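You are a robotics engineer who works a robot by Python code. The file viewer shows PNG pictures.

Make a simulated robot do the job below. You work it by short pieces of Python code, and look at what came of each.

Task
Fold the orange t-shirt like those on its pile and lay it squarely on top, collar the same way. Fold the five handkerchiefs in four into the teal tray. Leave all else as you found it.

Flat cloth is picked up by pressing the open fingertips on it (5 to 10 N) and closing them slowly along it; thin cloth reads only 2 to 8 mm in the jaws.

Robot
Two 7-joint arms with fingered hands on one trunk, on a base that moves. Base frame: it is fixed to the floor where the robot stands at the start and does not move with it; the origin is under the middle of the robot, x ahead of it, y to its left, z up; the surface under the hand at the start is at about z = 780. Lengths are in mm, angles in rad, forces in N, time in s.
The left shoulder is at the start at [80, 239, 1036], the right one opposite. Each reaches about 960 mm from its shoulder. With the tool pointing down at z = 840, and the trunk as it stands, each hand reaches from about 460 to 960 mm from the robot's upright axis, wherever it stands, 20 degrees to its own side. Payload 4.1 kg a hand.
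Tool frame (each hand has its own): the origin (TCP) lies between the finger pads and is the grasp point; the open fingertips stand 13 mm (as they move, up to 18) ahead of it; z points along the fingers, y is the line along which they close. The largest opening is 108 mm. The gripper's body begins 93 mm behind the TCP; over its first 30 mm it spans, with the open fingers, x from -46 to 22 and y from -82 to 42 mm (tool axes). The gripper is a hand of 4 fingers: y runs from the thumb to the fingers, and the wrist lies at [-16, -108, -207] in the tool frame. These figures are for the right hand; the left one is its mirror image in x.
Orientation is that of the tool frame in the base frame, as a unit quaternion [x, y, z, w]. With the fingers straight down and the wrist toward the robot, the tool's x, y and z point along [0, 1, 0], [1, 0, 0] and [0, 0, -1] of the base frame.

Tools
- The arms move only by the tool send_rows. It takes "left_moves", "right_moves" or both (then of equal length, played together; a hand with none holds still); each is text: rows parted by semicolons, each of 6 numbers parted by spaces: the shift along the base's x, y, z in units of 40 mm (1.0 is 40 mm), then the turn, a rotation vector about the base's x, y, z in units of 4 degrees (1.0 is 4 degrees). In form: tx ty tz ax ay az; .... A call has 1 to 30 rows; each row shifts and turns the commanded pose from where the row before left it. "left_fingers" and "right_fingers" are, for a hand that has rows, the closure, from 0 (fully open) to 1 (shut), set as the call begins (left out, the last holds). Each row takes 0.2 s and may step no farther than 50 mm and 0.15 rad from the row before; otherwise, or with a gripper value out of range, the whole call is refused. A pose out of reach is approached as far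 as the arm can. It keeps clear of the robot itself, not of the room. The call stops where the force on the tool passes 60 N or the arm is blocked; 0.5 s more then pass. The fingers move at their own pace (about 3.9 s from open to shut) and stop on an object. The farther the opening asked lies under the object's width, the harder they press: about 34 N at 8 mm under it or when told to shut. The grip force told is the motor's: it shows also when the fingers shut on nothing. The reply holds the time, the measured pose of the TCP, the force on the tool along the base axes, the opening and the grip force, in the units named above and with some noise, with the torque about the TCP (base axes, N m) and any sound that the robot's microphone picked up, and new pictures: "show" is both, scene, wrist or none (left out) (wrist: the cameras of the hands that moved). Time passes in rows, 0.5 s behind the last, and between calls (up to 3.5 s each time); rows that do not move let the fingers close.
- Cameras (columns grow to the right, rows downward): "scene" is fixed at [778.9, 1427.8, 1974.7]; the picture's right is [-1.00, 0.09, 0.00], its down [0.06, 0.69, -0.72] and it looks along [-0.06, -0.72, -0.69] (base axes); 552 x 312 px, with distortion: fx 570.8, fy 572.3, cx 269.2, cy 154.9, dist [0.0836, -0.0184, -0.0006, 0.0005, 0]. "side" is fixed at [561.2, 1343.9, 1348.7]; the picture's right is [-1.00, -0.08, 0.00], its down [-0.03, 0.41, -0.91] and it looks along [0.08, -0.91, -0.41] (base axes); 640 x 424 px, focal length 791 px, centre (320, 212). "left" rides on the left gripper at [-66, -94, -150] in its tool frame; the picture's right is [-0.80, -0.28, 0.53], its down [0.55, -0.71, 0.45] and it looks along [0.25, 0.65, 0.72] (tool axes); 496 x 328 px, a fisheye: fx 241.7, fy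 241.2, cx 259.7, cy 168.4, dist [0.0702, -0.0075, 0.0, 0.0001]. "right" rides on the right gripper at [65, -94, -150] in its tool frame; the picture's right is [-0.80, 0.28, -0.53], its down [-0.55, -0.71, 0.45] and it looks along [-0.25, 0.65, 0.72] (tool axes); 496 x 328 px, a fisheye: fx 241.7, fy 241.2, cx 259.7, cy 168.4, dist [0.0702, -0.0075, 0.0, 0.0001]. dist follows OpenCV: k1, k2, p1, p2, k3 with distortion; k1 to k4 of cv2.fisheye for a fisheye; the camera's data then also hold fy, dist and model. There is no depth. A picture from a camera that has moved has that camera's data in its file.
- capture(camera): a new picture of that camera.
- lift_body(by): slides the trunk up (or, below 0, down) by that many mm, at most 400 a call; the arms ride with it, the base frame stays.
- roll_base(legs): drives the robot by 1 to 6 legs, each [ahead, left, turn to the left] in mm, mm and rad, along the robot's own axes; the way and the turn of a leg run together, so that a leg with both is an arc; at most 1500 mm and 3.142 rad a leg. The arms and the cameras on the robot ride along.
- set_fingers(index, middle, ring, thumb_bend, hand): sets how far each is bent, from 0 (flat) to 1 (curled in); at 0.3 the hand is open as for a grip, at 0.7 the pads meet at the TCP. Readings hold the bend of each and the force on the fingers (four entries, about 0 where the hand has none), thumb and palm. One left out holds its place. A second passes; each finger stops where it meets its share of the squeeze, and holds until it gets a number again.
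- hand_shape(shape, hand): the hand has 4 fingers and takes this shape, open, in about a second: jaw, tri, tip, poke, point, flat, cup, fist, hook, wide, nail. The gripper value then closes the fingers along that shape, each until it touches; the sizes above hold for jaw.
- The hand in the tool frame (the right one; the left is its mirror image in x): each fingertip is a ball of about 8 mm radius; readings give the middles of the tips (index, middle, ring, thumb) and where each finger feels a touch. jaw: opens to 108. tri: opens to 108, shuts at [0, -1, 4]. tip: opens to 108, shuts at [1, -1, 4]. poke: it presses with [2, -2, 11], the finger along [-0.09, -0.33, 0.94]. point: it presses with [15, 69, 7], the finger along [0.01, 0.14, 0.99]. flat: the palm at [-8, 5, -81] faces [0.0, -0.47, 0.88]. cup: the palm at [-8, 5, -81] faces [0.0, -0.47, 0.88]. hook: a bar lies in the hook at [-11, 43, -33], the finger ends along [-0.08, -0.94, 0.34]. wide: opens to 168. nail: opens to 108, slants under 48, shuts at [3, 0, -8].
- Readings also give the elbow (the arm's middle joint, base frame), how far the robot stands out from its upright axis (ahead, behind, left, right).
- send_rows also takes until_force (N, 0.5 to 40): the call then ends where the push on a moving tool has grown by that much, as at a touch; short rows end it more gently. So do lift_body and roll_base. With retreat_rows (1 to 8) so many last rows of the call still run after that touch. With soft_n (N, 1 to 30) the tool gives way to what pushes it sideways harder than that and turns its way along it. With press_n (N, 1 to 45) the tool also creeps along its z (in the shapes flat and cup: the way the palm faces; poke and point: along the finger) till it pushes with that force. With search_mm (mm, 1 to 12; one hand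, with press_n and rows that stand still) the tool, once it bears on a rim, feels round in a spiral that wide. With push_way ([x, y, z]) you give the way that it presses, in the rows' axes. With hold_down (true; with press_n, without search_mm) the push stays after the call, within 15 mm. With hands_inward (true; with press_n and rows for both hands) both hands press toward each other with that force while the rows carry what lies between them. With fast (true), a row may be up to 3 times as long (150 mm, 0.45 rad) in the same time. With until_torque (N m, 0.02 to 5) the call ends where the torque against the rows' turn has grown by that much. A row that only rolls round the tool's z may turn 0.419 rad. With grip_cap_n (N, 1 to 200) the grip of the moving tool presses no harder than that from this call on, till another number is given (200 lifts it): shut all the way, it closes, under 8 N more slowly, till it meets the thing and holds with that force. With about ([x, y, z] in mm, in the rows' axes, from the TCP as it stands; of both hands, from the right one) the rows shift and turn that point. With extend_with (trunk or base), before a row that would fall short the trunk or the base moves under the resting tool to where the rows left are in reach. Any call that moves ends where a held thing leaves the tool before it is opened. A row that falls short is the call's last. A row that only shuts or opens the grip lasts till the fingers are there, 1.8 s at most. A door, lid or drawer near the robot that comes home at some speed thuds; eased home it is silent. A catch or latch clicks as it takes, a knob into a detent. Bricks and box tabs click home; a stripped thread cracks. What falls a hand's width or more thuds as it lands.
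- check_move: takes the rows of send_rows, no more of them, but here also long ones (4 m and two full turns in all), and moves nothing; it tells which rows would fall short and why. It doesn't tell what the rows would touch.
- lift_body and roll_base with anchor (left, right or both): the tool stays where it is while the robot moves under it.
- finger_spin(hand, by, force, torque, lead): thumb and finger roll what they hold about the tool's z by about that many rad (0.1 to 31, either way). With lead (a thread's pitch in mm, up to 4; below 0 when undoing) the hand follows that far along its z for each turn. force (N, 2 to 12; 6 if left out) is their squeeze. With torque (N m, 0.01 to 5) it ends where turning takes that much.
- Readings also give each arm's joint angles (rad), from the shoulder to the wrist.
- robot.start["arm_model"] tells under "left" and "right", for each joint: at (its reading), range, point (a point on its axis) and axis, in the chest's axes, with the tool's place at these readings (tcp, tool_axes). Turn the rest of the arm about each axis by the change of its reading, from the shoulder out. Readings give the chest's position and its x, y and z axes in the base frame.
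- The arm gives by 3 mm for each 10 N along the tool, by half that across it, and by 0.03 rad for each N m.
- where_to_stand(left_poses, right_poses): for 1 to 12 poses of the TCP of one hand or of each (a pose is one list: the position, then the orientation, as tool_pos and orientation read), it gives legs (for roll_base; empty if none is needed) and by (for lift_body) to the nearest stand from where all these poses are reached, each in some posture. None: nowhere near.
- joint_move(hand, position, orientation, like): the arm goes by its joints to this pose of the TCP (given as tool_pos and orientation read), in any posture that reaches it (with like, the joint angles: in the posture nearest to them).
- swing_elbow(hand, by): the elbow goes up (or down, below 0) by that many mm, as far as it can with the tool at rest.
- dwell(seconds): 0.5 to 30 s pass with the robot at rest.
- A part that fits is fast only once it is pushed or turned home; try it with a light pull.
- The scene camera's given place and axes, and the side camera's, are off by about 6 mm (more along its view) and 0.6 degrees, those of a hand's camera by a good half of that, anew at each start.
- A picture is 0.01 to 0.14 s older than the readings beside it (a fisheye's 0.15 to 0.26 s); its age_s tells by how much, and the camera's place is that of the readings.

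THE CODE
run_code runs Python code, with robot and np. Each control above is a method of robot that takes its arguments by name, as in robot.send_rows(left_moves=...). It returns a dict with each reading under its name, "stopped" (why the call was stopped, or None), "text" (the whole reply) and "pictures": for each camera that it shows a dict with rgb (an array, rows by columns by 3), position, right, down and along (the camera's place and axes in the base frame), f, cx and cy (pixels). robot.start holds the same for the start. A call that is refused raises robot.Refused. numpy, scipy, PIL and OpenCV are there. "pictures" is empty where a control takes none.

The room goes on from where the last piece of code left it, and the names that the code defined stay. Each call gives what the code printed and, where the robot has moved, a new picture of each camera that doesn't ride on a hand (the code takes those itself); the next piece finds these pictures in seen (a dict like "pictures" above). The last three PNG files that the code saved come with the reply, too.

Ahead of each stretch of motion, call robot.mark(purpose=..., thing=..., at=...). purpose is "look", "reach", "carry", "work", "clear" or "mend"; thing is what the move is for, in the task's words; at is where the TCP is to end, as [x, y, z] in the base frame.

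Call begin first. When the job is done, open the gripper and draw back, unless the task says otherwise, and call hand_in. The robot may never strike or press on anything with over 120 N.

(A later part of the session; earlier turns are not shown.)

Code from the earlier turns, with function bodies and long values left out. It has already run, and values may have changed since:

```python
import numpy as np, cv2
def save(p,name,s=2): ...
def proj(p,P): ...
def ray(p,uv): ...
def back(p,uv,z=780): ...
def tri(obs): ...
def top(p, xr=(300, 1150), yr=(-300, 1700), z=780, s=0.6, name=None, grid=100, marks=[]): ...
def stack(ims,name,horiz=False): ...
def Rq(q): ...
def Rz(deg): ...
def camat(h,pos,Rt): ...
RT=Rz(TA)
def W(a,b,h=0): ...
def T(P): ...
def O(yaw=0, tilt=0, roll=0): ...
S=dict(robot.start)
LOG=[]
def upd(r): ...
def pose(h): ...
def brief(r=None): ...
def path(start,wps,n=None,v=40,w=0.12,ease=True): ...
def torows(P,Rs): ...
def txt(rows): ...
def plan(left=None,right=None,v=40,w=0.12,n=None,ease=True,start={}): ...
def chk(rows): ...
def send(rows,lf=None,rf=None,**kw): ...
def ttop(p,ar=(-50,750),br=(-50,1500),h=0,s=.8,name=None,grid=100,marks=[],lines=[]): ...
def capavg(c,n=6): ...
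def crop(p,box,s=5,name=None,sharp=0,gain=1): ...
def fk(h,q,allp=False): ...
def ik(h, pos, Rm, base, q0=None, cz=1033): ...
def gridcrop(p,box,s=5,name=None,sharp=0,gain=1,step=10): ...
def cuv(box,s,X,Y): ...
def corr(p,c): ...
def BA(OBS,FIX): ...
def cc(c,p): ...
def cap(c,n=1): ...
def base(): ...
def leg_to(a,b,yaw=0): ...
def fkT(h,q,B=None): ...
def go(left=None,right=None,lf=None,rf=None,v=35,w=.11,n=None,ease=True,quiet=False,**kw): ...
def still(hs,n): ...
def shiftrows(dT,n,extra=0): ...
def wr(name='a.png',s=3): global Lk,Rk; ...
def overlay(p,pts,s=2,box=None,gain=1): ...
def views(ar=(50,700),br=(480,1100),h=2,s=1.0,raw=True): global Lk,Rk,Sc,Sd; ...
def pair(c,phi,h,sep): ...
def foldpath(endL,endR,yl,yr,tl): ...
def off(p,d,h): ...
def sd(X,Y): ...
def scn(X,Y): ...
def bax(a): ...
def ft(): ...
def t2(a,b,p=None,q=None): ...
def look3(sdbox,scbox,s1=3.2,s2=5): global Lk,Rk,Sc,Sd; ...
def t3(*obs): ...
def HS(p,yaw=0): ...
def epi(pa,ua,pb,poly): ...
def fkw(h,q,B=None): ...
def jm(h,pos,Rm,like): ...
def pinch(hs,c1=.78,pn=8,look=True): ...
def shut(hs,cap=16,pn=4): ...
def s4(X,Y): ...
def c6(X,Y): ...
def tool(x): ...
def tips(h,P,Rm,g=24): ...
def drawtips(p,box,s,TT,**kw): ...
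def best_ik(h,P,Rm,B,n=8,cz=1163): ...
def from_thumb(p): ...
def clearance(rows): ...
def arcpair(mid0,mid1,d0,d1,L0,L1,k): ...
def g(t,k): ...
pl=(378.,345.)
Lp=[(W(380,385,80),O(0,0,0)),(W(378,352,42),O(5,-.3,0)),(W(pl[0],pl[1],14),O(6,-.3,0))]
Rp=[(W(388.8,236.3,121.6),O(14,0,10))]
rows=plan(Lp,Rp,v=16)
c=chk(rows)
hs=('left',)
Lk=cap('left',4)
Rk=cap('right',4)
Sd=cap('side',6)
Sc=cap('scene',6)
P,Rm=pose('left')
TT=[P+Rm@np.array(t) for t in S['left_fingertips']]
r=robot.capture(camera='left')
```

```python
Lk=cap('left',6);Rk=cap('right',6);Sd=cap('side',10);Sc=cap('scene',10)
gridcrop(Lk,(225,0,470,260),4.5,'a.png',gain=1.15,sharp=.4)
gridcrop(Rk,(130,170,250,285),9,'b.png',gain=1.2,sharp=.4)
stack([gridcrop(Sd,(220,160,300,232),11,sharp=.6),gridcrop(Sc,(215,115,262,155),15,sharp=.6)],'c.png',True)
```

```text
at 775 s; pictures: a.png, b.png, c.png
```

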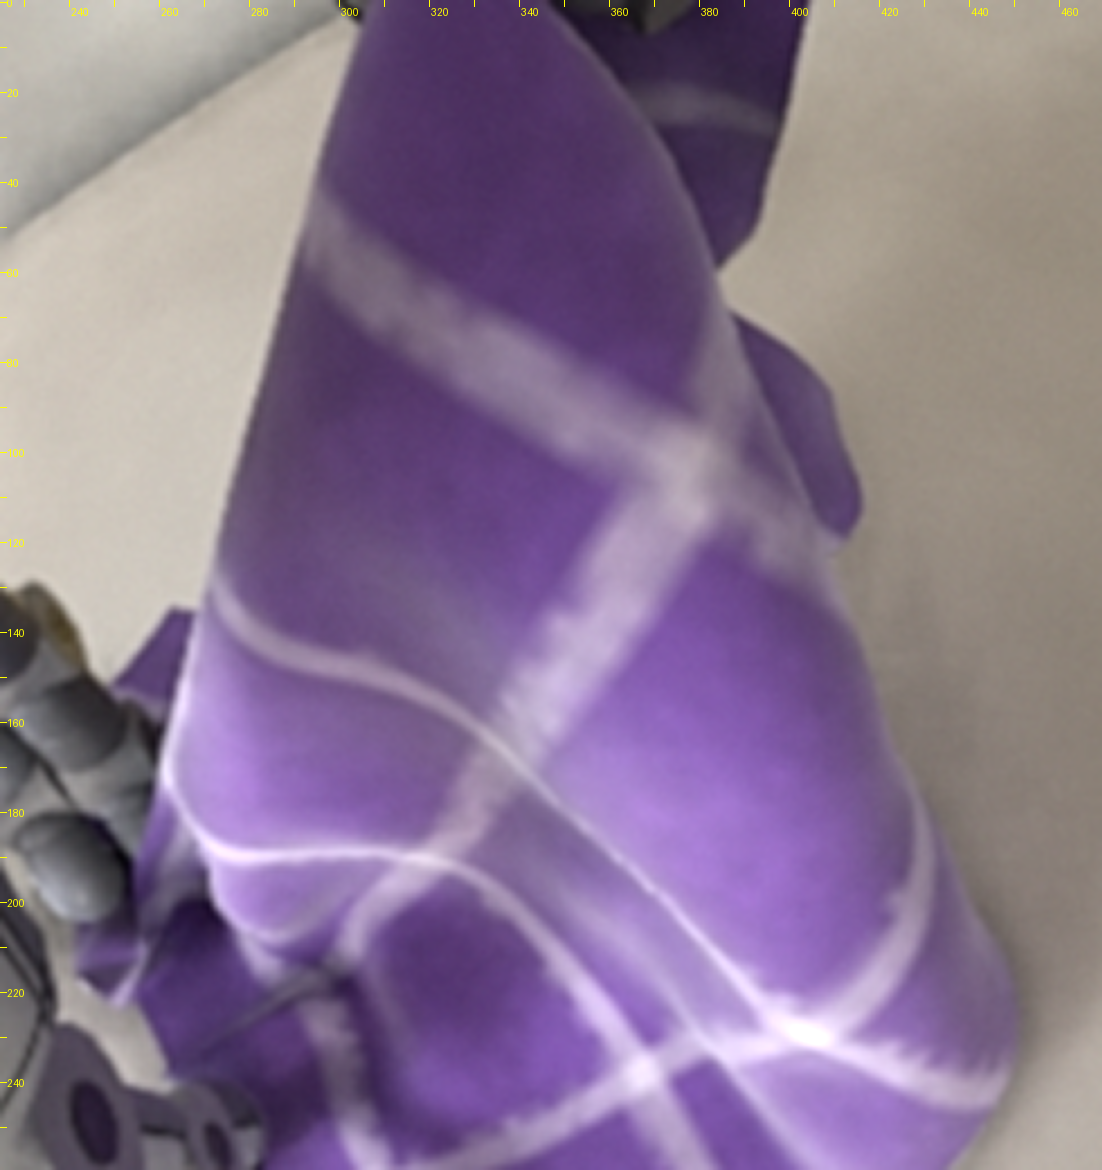

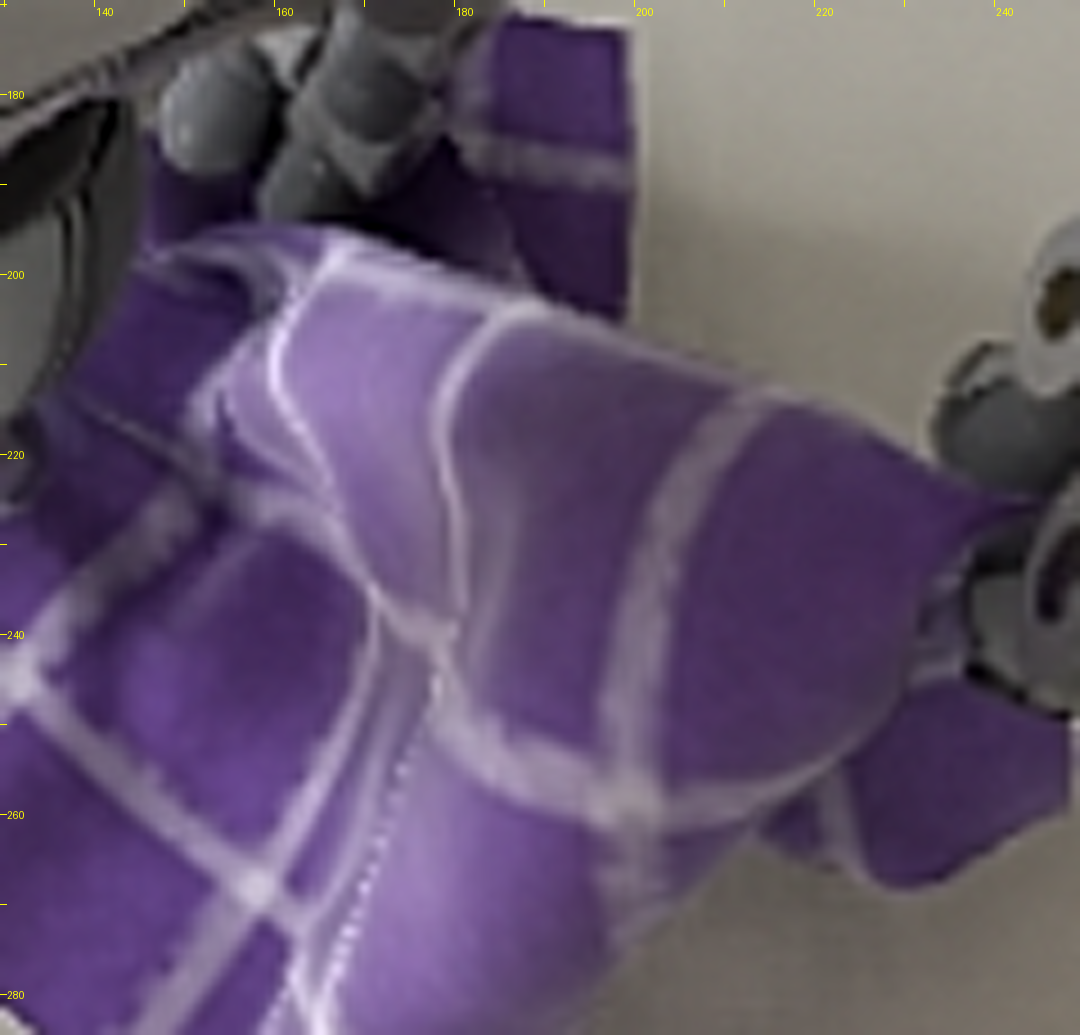

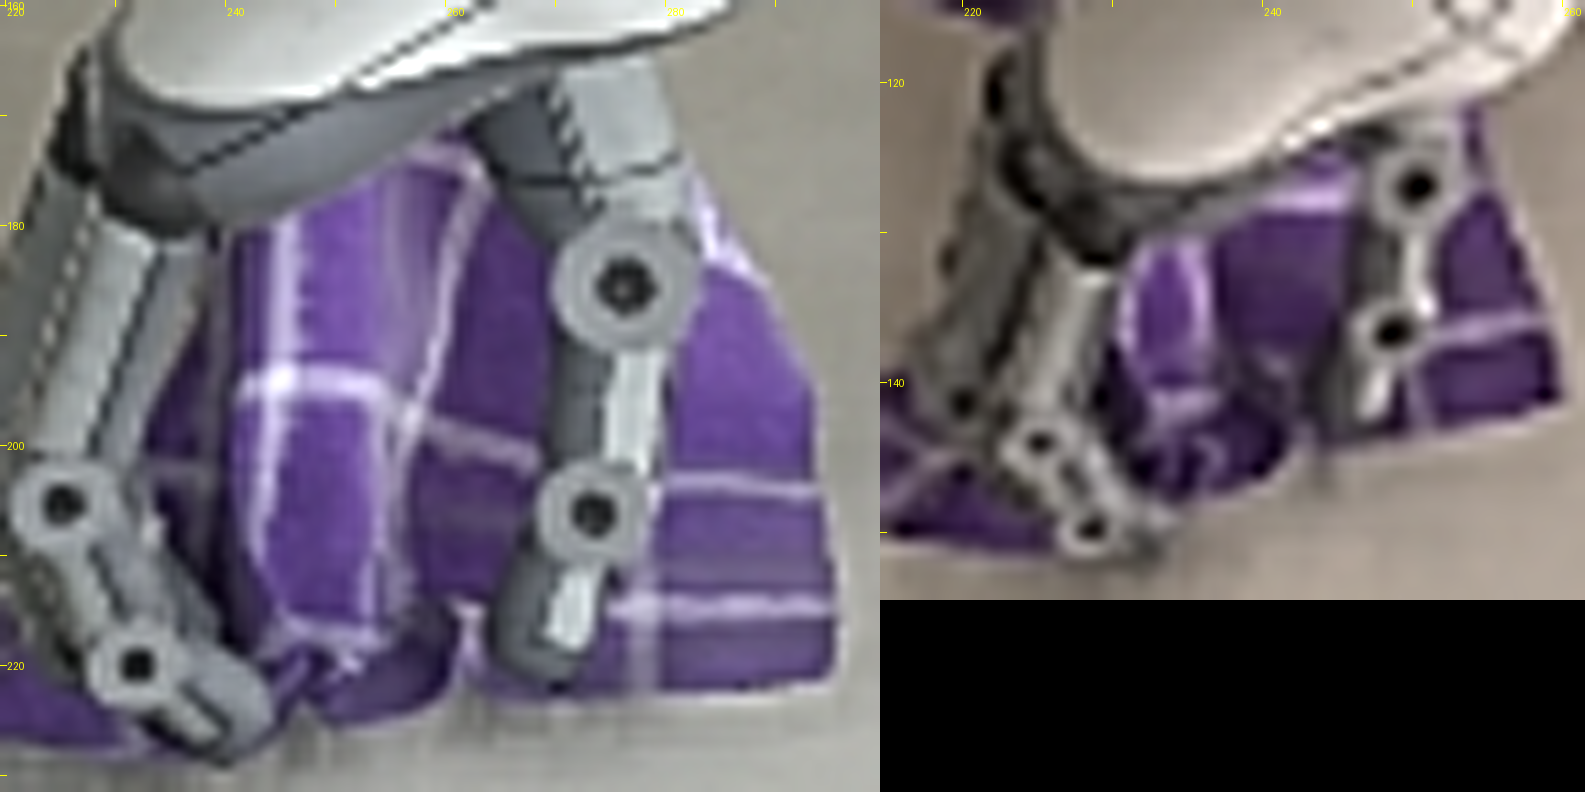

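```python
obs={'mid x2':[(262,171),(166,199.5),(245,194),(231,134.5)],
'mid x3':[(272,130),(186.5,204),None,None],
'mid x4':[(294,50),(214,214),None,None],
'x2 shoulder':[(277,189),(160,211),(253,194.3),None],
'near1 x2':[(318,190.5),(171.5,236),(256.5,197.5),None],
'near1 x3':[(338,168),(178,247),(262.5,175),(241,127.5)],
'near1 x4':[(378,102),(199,259),None,None],
'near2 x2':[(367,238),(158,268),(278.5,203.5),None],
'near1 x1':[(293,217),(151,222),(256,213),None],
'near2 x1':[(310,264),(131.5,244.5),(278,214.5),(250,136.7)],
'near2 edge':[(278,277),(116,231.5),(278,223),(251,143.5)],
'ridge nose':[(283,208),(155,215),(253,216),None],
'mid edge':[(251,221),None,(247,223),None]}
PP={}
for k,v in obs.items():
    PP[k]=t3(*[(p,u) for p,u in zip((Lk,Rk,Sd,Sc),v) if u is not None]); print(k,PP[k])
for uv in [(238.5,202),(241,194),(240.5,205)]:
    d=ray(Sd,uv); o=T(Sd['position']); dt=RT.T@d
    print(uv,[ (o+dt*(b-o[1])/dt[1]).round(1).tolist() for b in (300,320,335)])
```

```text
mid x2 ([389.7, 322.9, 38.2], [3.6, 1.7, 6.0, 7.9])
mid x3 ([385.1, 295.3, 72.7], [0.3, 0.3])
mid x4 ([378.1, 266.3, 108.2], [0.1, 0.1])
x2 shoulder ([373.9, 315.5, 39.9], [1.0, 1.1, 0.2])
near1 x2 ([367.6, 293.1, 24.4], [1.7, 2.3, 0.8])
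near1 x3 ([356.9, 281.7, 43.9], [8.3, 5.1, 16.1, 24.2])
near1 x4 ([345.1, 253.3, 96.4], [0.1, 0.1])
near2 x2 ([332.1, 281.2, 6.8], [1.8, 0.6, 1.9])
near1 x1 ([368.6, 322.0, 7.5], [1.0, 2.1, 1.7])
near2 x1 ([332.5, 321.3, 3.7], [1.5, 0.3, 0.5, 1.8])
near2 edge ([333.5, 346.9, -0.9], [1.1, 1.6, 0.4, 0.2])
ridge nose ([377.2, 326.5, 5.8], [2.3, 0.5, 2.0])
mid edge ([384.3, 356.2, 4.9], [1.6, 1.6])
(238.5, 202) [[399.6, 300.0, 20.1], [399.0, 320.0, 28.7], [398.6, 335.0, 35.2]]
(241, 194) [[394.6, 300.0, 34.9], [394.2, 320.0, 43.3], [393.8, 335.0, 49.6]]
(240.5, 205) [[396.4, 300.0, 14.3], [395.9, 320.0, 23.1], [395.5, 335.0, 29.6]]
at 775 s; pictures: none, as the robot has not moved
```

```python
Lp=[(W(380,345,26),O(5,0,-8)),(W(382,333,42),O(4,0,-26)),(W(383,313,35),O(3,0,-40))]
rows=plan(Lp,None,v=14); n=len(rows['left']); c=chk(rows); print(n,c); clearance({'left':rows['left'],'right':np.zeros((n,6))})
```

```text
7 every row is in reach
left fingertips at the last pose, as now bent (base frame): [[811.0, 114.0, 816.0], [808.0, 129.0, 804.0], [799.0, 144.0, 796.0], [755.0, 112.0, 810.0]]
tcp max 150.0 cam-cam 105.0 cam-body 128.0 body-body 190.0
at 775 s; pictures: scene, side
```

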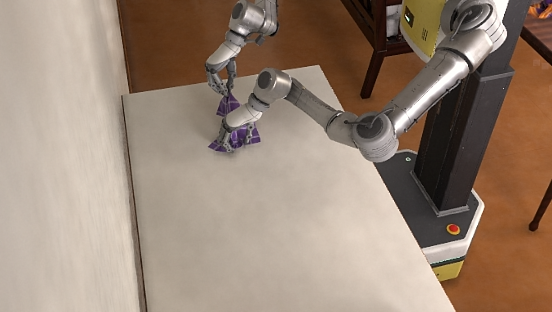

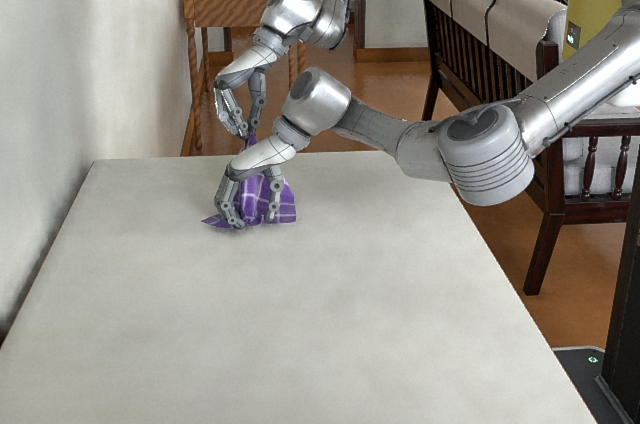

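```python
robot.mark(purpose='mend',thing='purple handkerchief: grip the ridge on the midline',at=W(383,313,35).round().tolist())
r=send(rows,lf=.6); brief(r); ft()
Lk=cap('left',4);Rk=cap('right',4);Sd=cap('side',6);Sc=cap('scene',6)
P,Rm=pose('left'); TT=[P+Rm@np.array(t) for t in S['left_fingertips']]
stack([drawtips(Lk,(190,120,390,328),4,TT,gain=1.2),drawtips(Rk,(85,140,255,300),5,TT,gain=1.2)],'a.png',True)
stack([drawtips(Sd,(195,160,305,235),8,TT,sharp=.5),drawtips(Sc,(200,90,270,162),8,TT,sharp=.5)],'c.png',True)
```

```text
t 777.1 stopped None
  left T [381.8 313.4  32.2] yaw 2.8 z [ 0.03 -0.64 -0.77] F [-1.6, 1.4, 1.7] open 42.8 grip 0.0 ff [0.0, 0.0, 0.0, 0.0, 0.0, 0.1] elbow [ 11. 681. 167.]
  right T [387.9 236.9 122.3] yaw 13.7 z [-0.05  0.17 -0.98] F [2.9, 0.3, -0.6] open 0.0 grip 16.0 ff [0.1, 0.0, 0.0, 0.0, 0.0, 0.1] elbow [ 122. -116.  439.]
['left_fingertips: [[-8.3, 29.0, 4.9], [10.4, 29.4, 3.7], [27.9, 29.2, 0.3], [2.2, -28.5, 3.5]]', 'right_fingertips: [[10.0, -0.3, 4.4], [-9.9, 1.2, 5.4], [-26.6, 0.0, 0.6], [1.4, -11.4, 3.8]]']
at 777 s; pictures: scene, side, a.png, c.png
```

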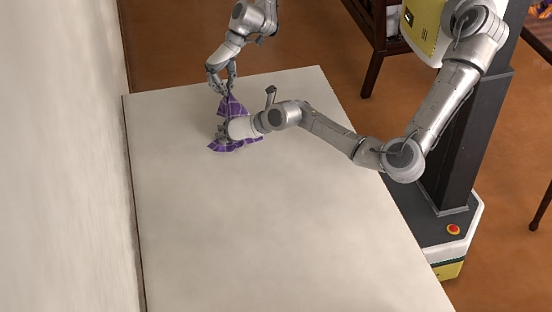

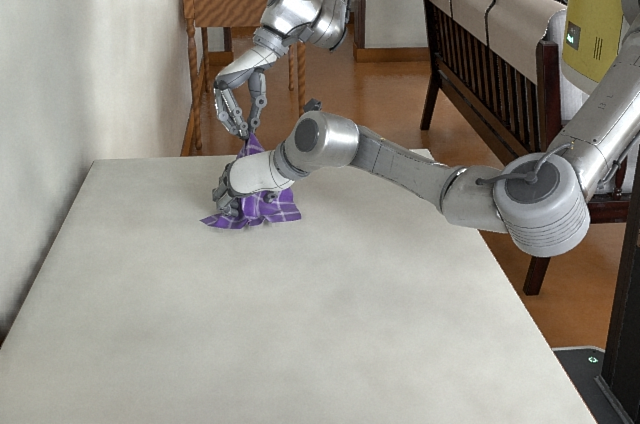

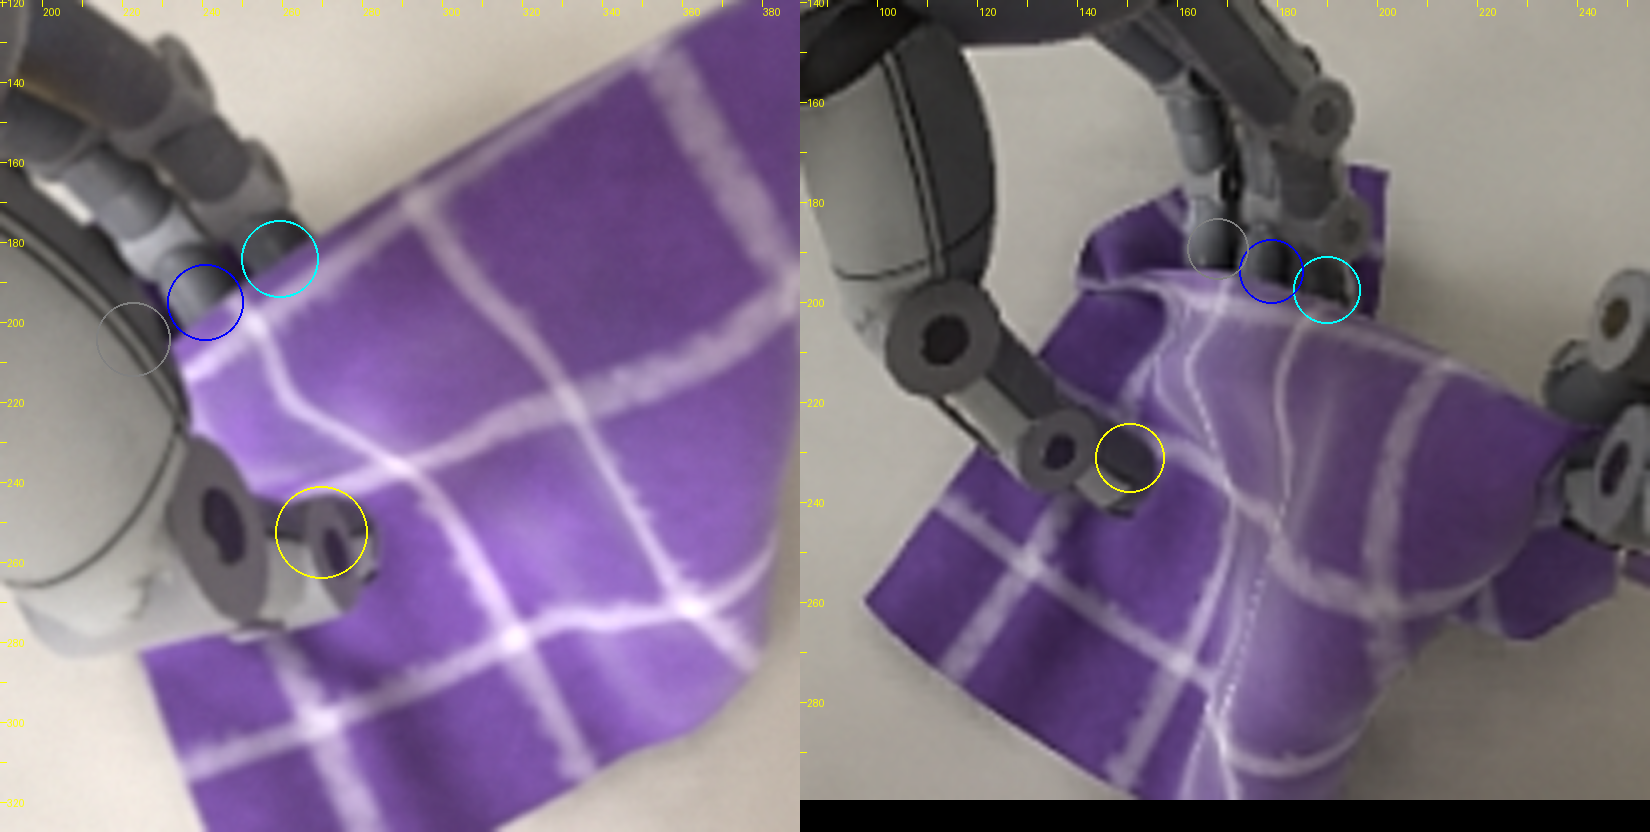

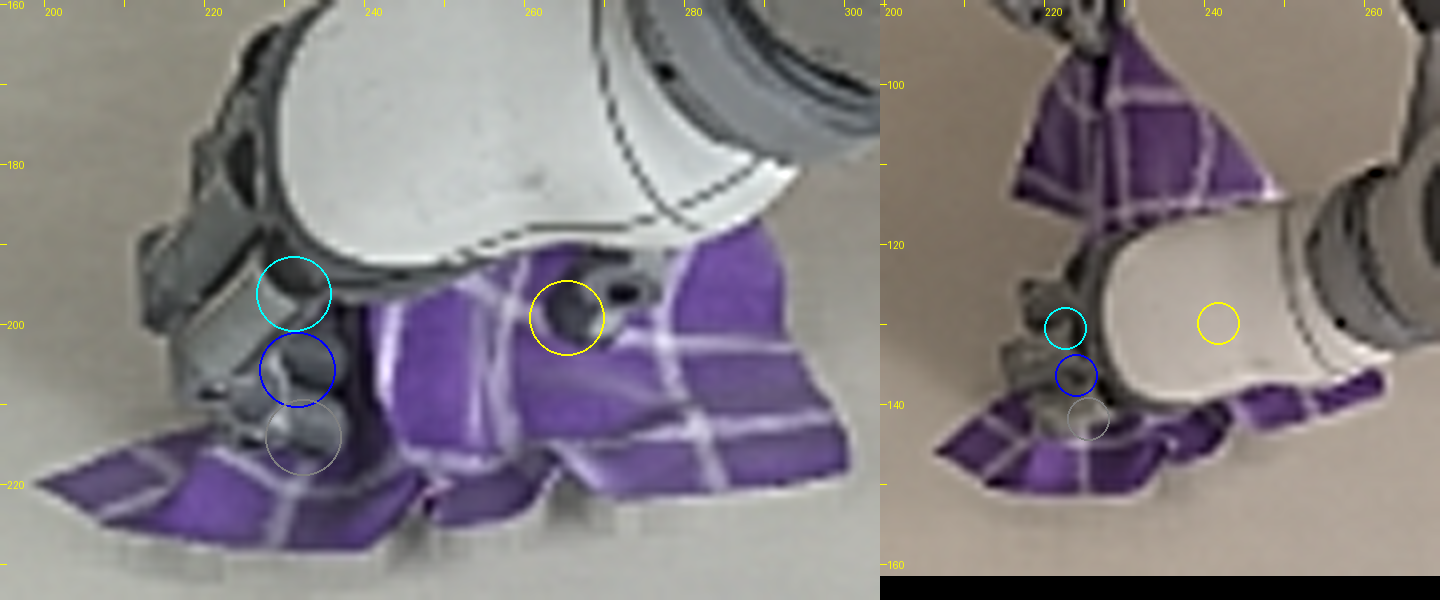

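```python
P,Rm=pose('left')
for k,a,b in [('mid x2',(252,199),(168.5,200)),('shoulder',(261,219),(162.5,212)),('near1 x2',(288,236),(171,238)),('mid x3',(293,169),(185,204)),('near1 x3',(333,221),(180.5,247)),('mid x4',(353,133),(213,213))]:
    q=t2(a,b); print(k,q,((W(*q[0])-P)@Rm).round(1))
stack([gridcrop(Lk,(215,150,335,270),7,gain=1.15,sharp=.4),gridcrop(Rk,(135,175,205,260),10,gain=1.2,sharp=.4)],'a.png',True)
```

```text
mid x2 ([387.4, 317.6, 46.6], 0.8) [ -6.2   5.7 -13.6]
shoulder ([374.4, 313.9, 40.4], 0.1) [-4.6 -7.4 -6.8]
near1 x2 ([365.6, 291.9, 21.1], 1.2) [ -8.7 -17.2  21.9]
mid x3 ([382.1, 295.3, 79.7], 1.0) [-44.3  -1.  -24.9]
near1 x3 ([353.0, 273.6, 59.6], 0.1) [-46.8 -31.    3.7]
mid x4 ([377.1, 267.5, 111.2], 0.2) [-85.6  -7.6 -31.5]
at 777 s; pictures: a.png
```

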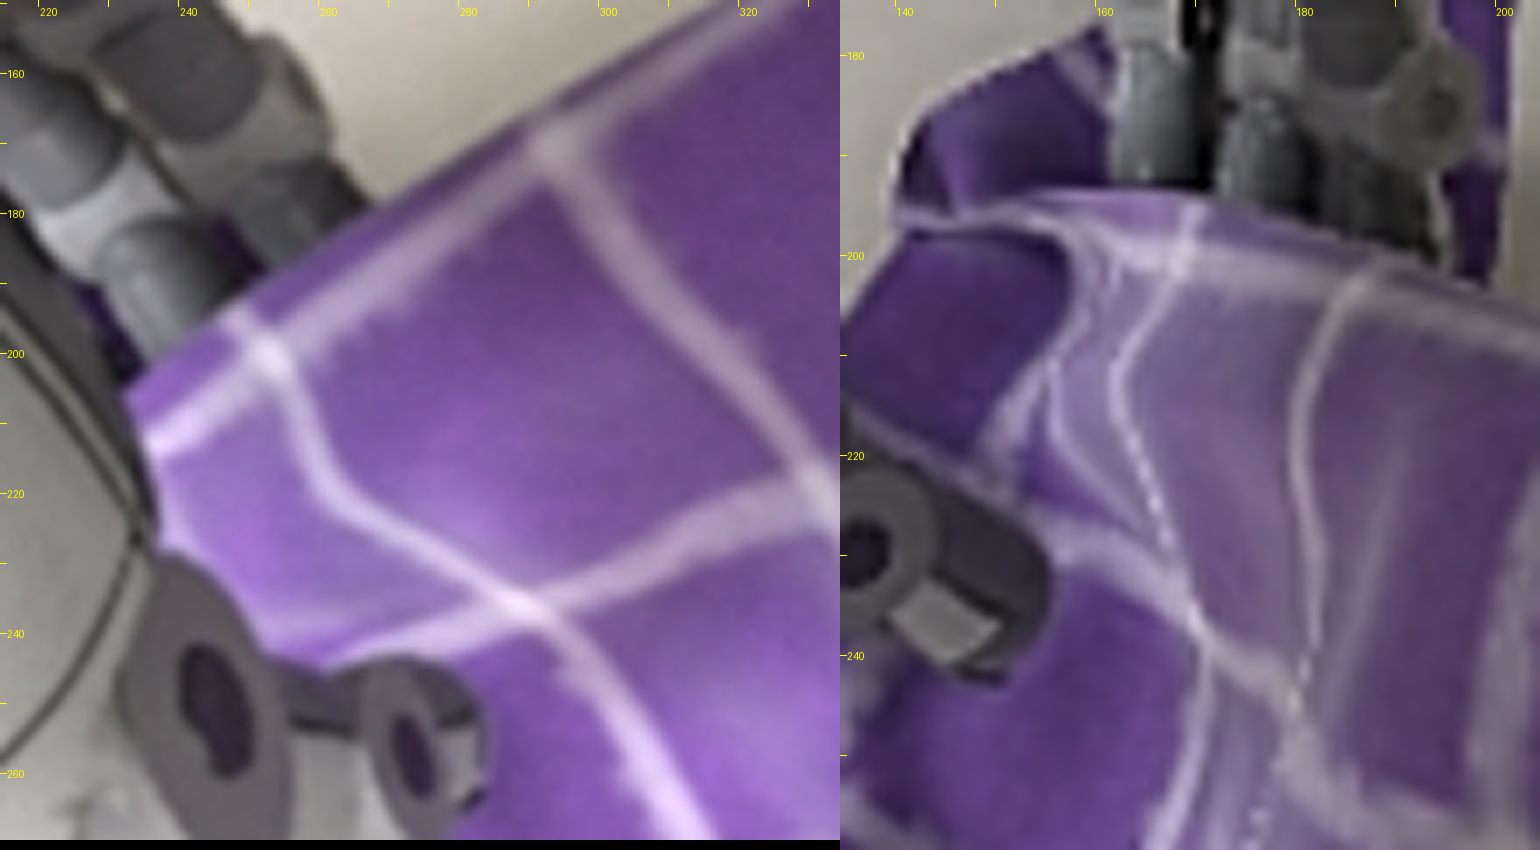

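```python
r=send(still(('left',),6),lf=1,grip_cap_n=16); brief(r); ft()
Lk=cap('left',3);Rk=cap('right',3);Sd=cap('side',4)
stack([gridcrop(Lk,(190,120,390,328),4,gain=1.2),gridcrop(Rk,(85,140,255,300),5,gain=1.2)],'a.png',True)
```

```text
t 781.3 stopped None
  left T [381.8 313.4  32.2] yaw 2.8 z [ 0.02 -0.64 -0.77] F [-1.6, 1.3, 1.8] open 0.0 grip 15.6 ff [0.0, 0.0, 0.1, 0.0, 0.0, 0.0] elbow [ 11. 681. 167.]
  right T [388.  237.  122.1] yaw 13.7 z [-0.05  0.17 -0.98] F [2.6, 0.5, -0.8] open 0.0 grip 16.0 ff [0.0, 0.1, 0.0, 0.0, 0.0, 0.0] elbow [ 122. -116.  439.]
['left_fingertips: [[-6.6, 2.6, 4.6], [9.3, 2.9, 4.3], [27.6, 0.3, -0.8], [-0.6, -9.1, 3.7]]', 'right_fingertips: [[10.0, -0.3, 4.4], [-9.9, 1.2, 5.4], [-26.6, 0.0, 0.6], [1.4, -11.4, 3.8]]']
at 781 s; pictures: scene, side, a.png
```

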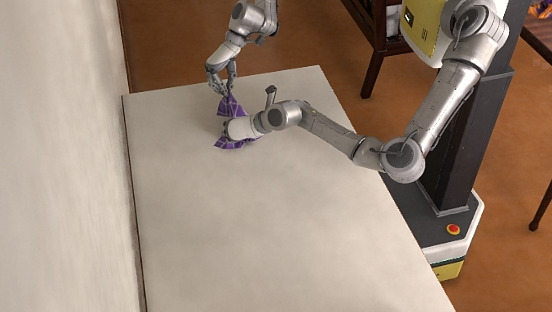

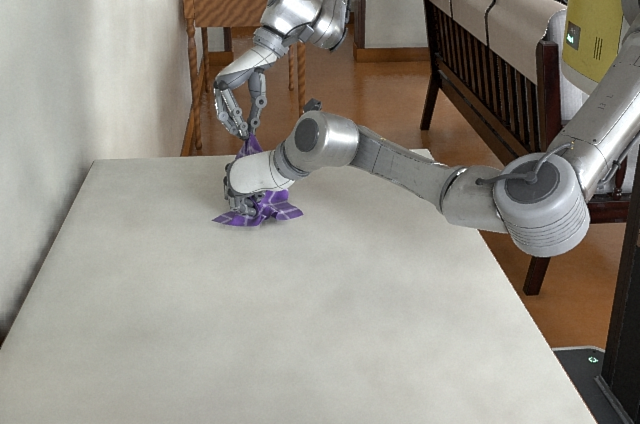

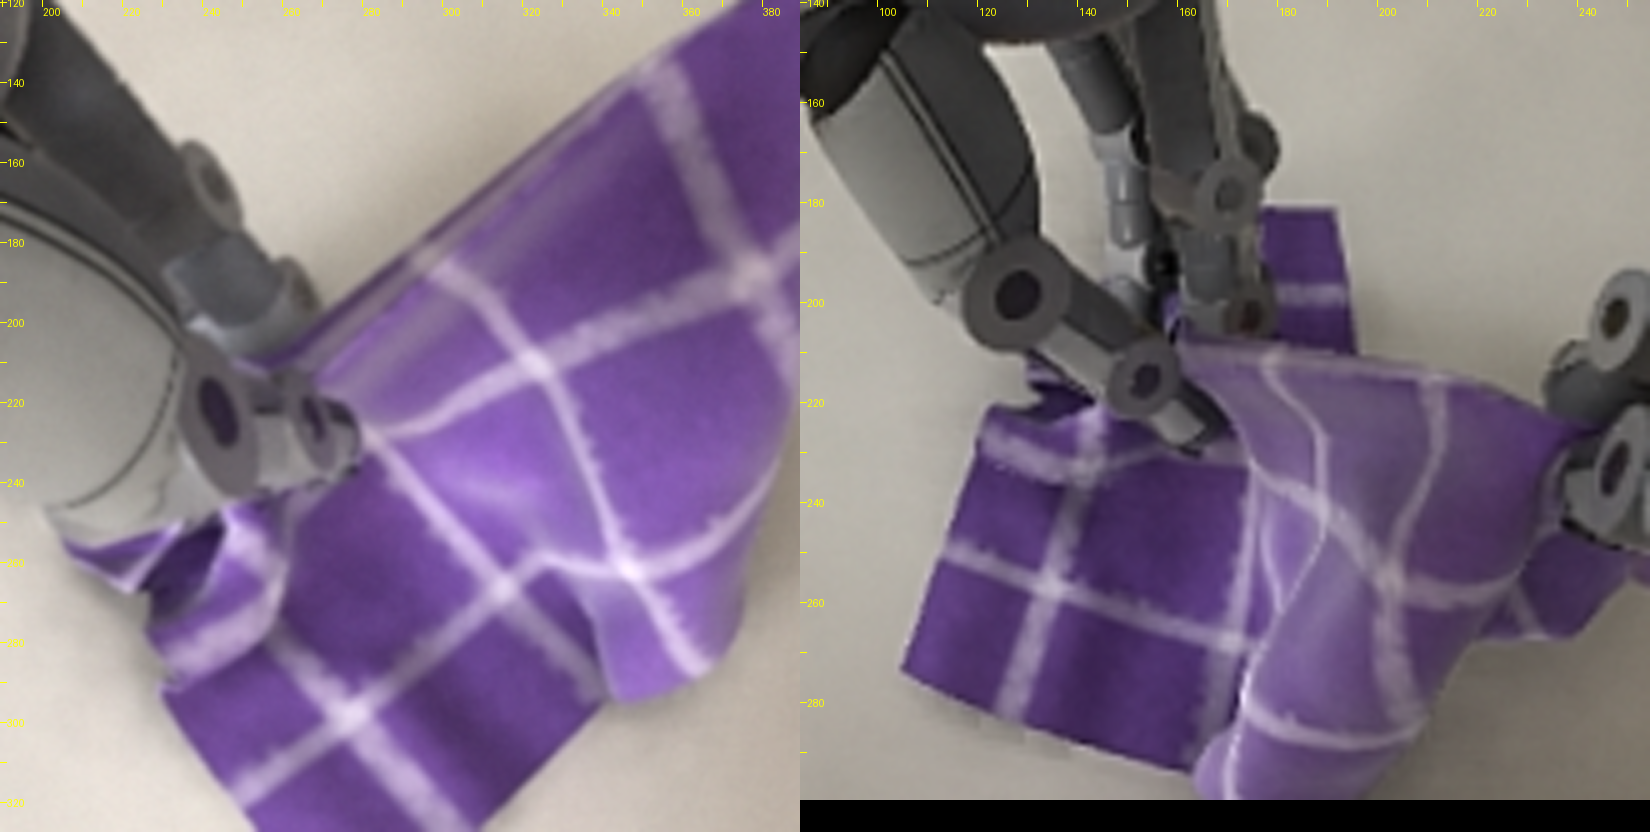

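```python
Lp=[(W(382,331,48),O(2,0,-34)),(W(383,355,84),O(0,0,-22)),(W(385,365,126),O(-3,0,-11))]
Rp=[(W(388,237,123),O(12,0,9)),(W(388,237,124),O(10,0,7)),(W(388,237,126),O(7,0,4))]
rows=plan(Lp,Rp,v=16); c=chk(rows); print(len(rows['left']),c.split('\n')[0]); clearance(rows)
robot.mark(purpose='work',thing='purple handkerchief: first fold',at=W(385,365,126).round().tolist())
if c.startswith('every'):
    r=send(rows); brief(r); ft()
    look3((190,110,330,270),(195,75,295,175),4.5,7)
```

```text
8 every row is in reach
tcp max 128.0 cam-cam 56.0 cam-body 148.0 body-body 184.0
t 783.4 stopped None
  left T [385.5 364.9 125.5] yaw -3.1 z [-0.01 -0.19 -0.98] F [1.2, -1.1, -1.2] open 0.0 grip 16.0 ff [0.1, 0.1, 0.0, 0.0, 0.1, 0.0] elbow [ 68. 695. 285.]
  right T [388.4 237.4 125.7] yaw 7.1 z [-0.01  0.07 -1.  ] F [1.7, 3.2, -0.2] open 0.0 grip 15.9 ff [0.0, 0.1, 0.1, 0.0, 0.0, 0.0] elbow [129. -94. 447.]
['left_fingertips: [[-6.0, 3.1, 5.1], [9.3, 2.9, 4.3], [27.6, 0.3, -0.8], [-0.7, -9.8, 4.5]]', 'right_fingertips: [[9.4, 0.9, 3.6], [-9.9, 1.2, 5.4], [-26.6, 0.0, 0.6], [1.4, -11.4, 3.8]]']
at 784 s; pictures: scene, side, a.png, c.png
```

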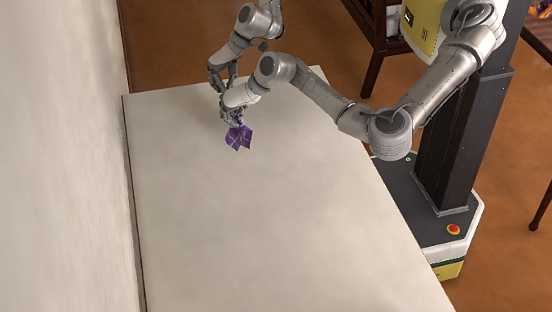

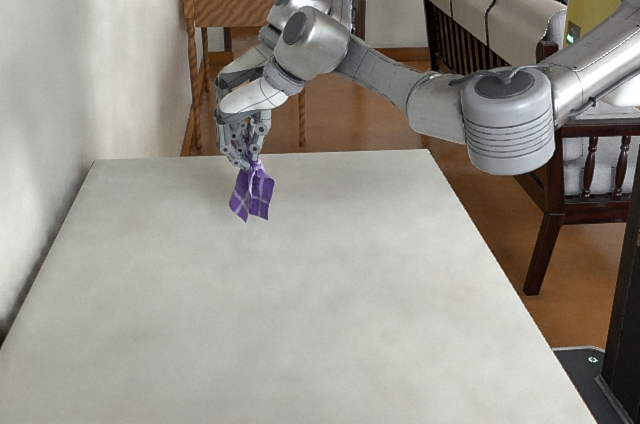

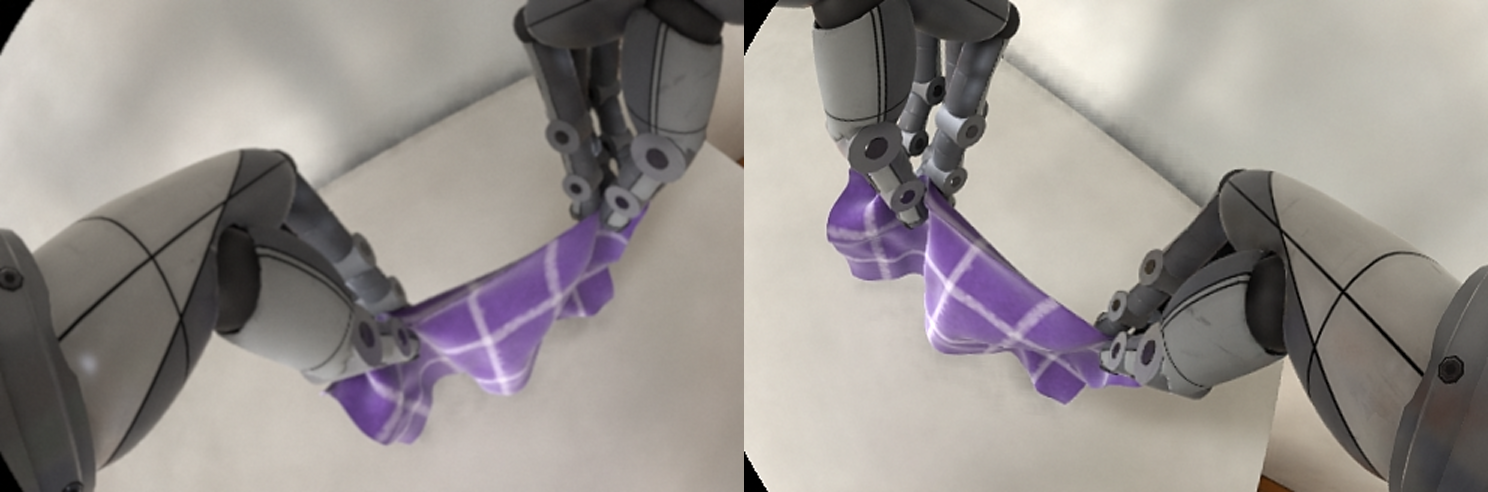

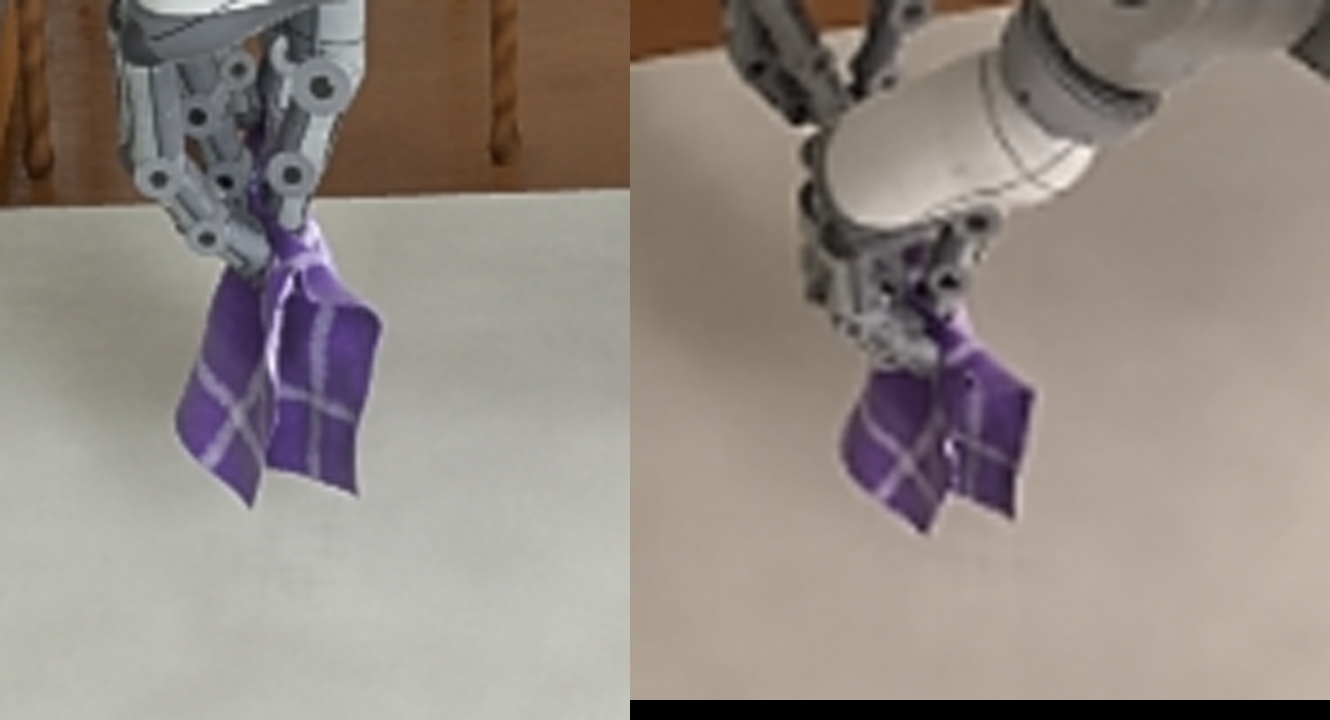

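```python
Lk=cap('left',4);Rk=cap('right',4);Sd=cap('side',8);Sc=cap('scene',8)
gridcrop(Lk,(205,120,445,310),5.5,'a.png',gain=1.1,sharp=.4)
gridcrop(Rk,(45,100,280,280),5.5,'b.png',gain=1.2,sharp=.4)
stack([gridcrop(Sd,(220,140,285,230),9,sharp=.6),gridcrop(Sc,(215,105,262,158),15,sharp=.6)],'c.png',True)
```

```text
at 787 s; pictures: a.png, b.png, c.png
```

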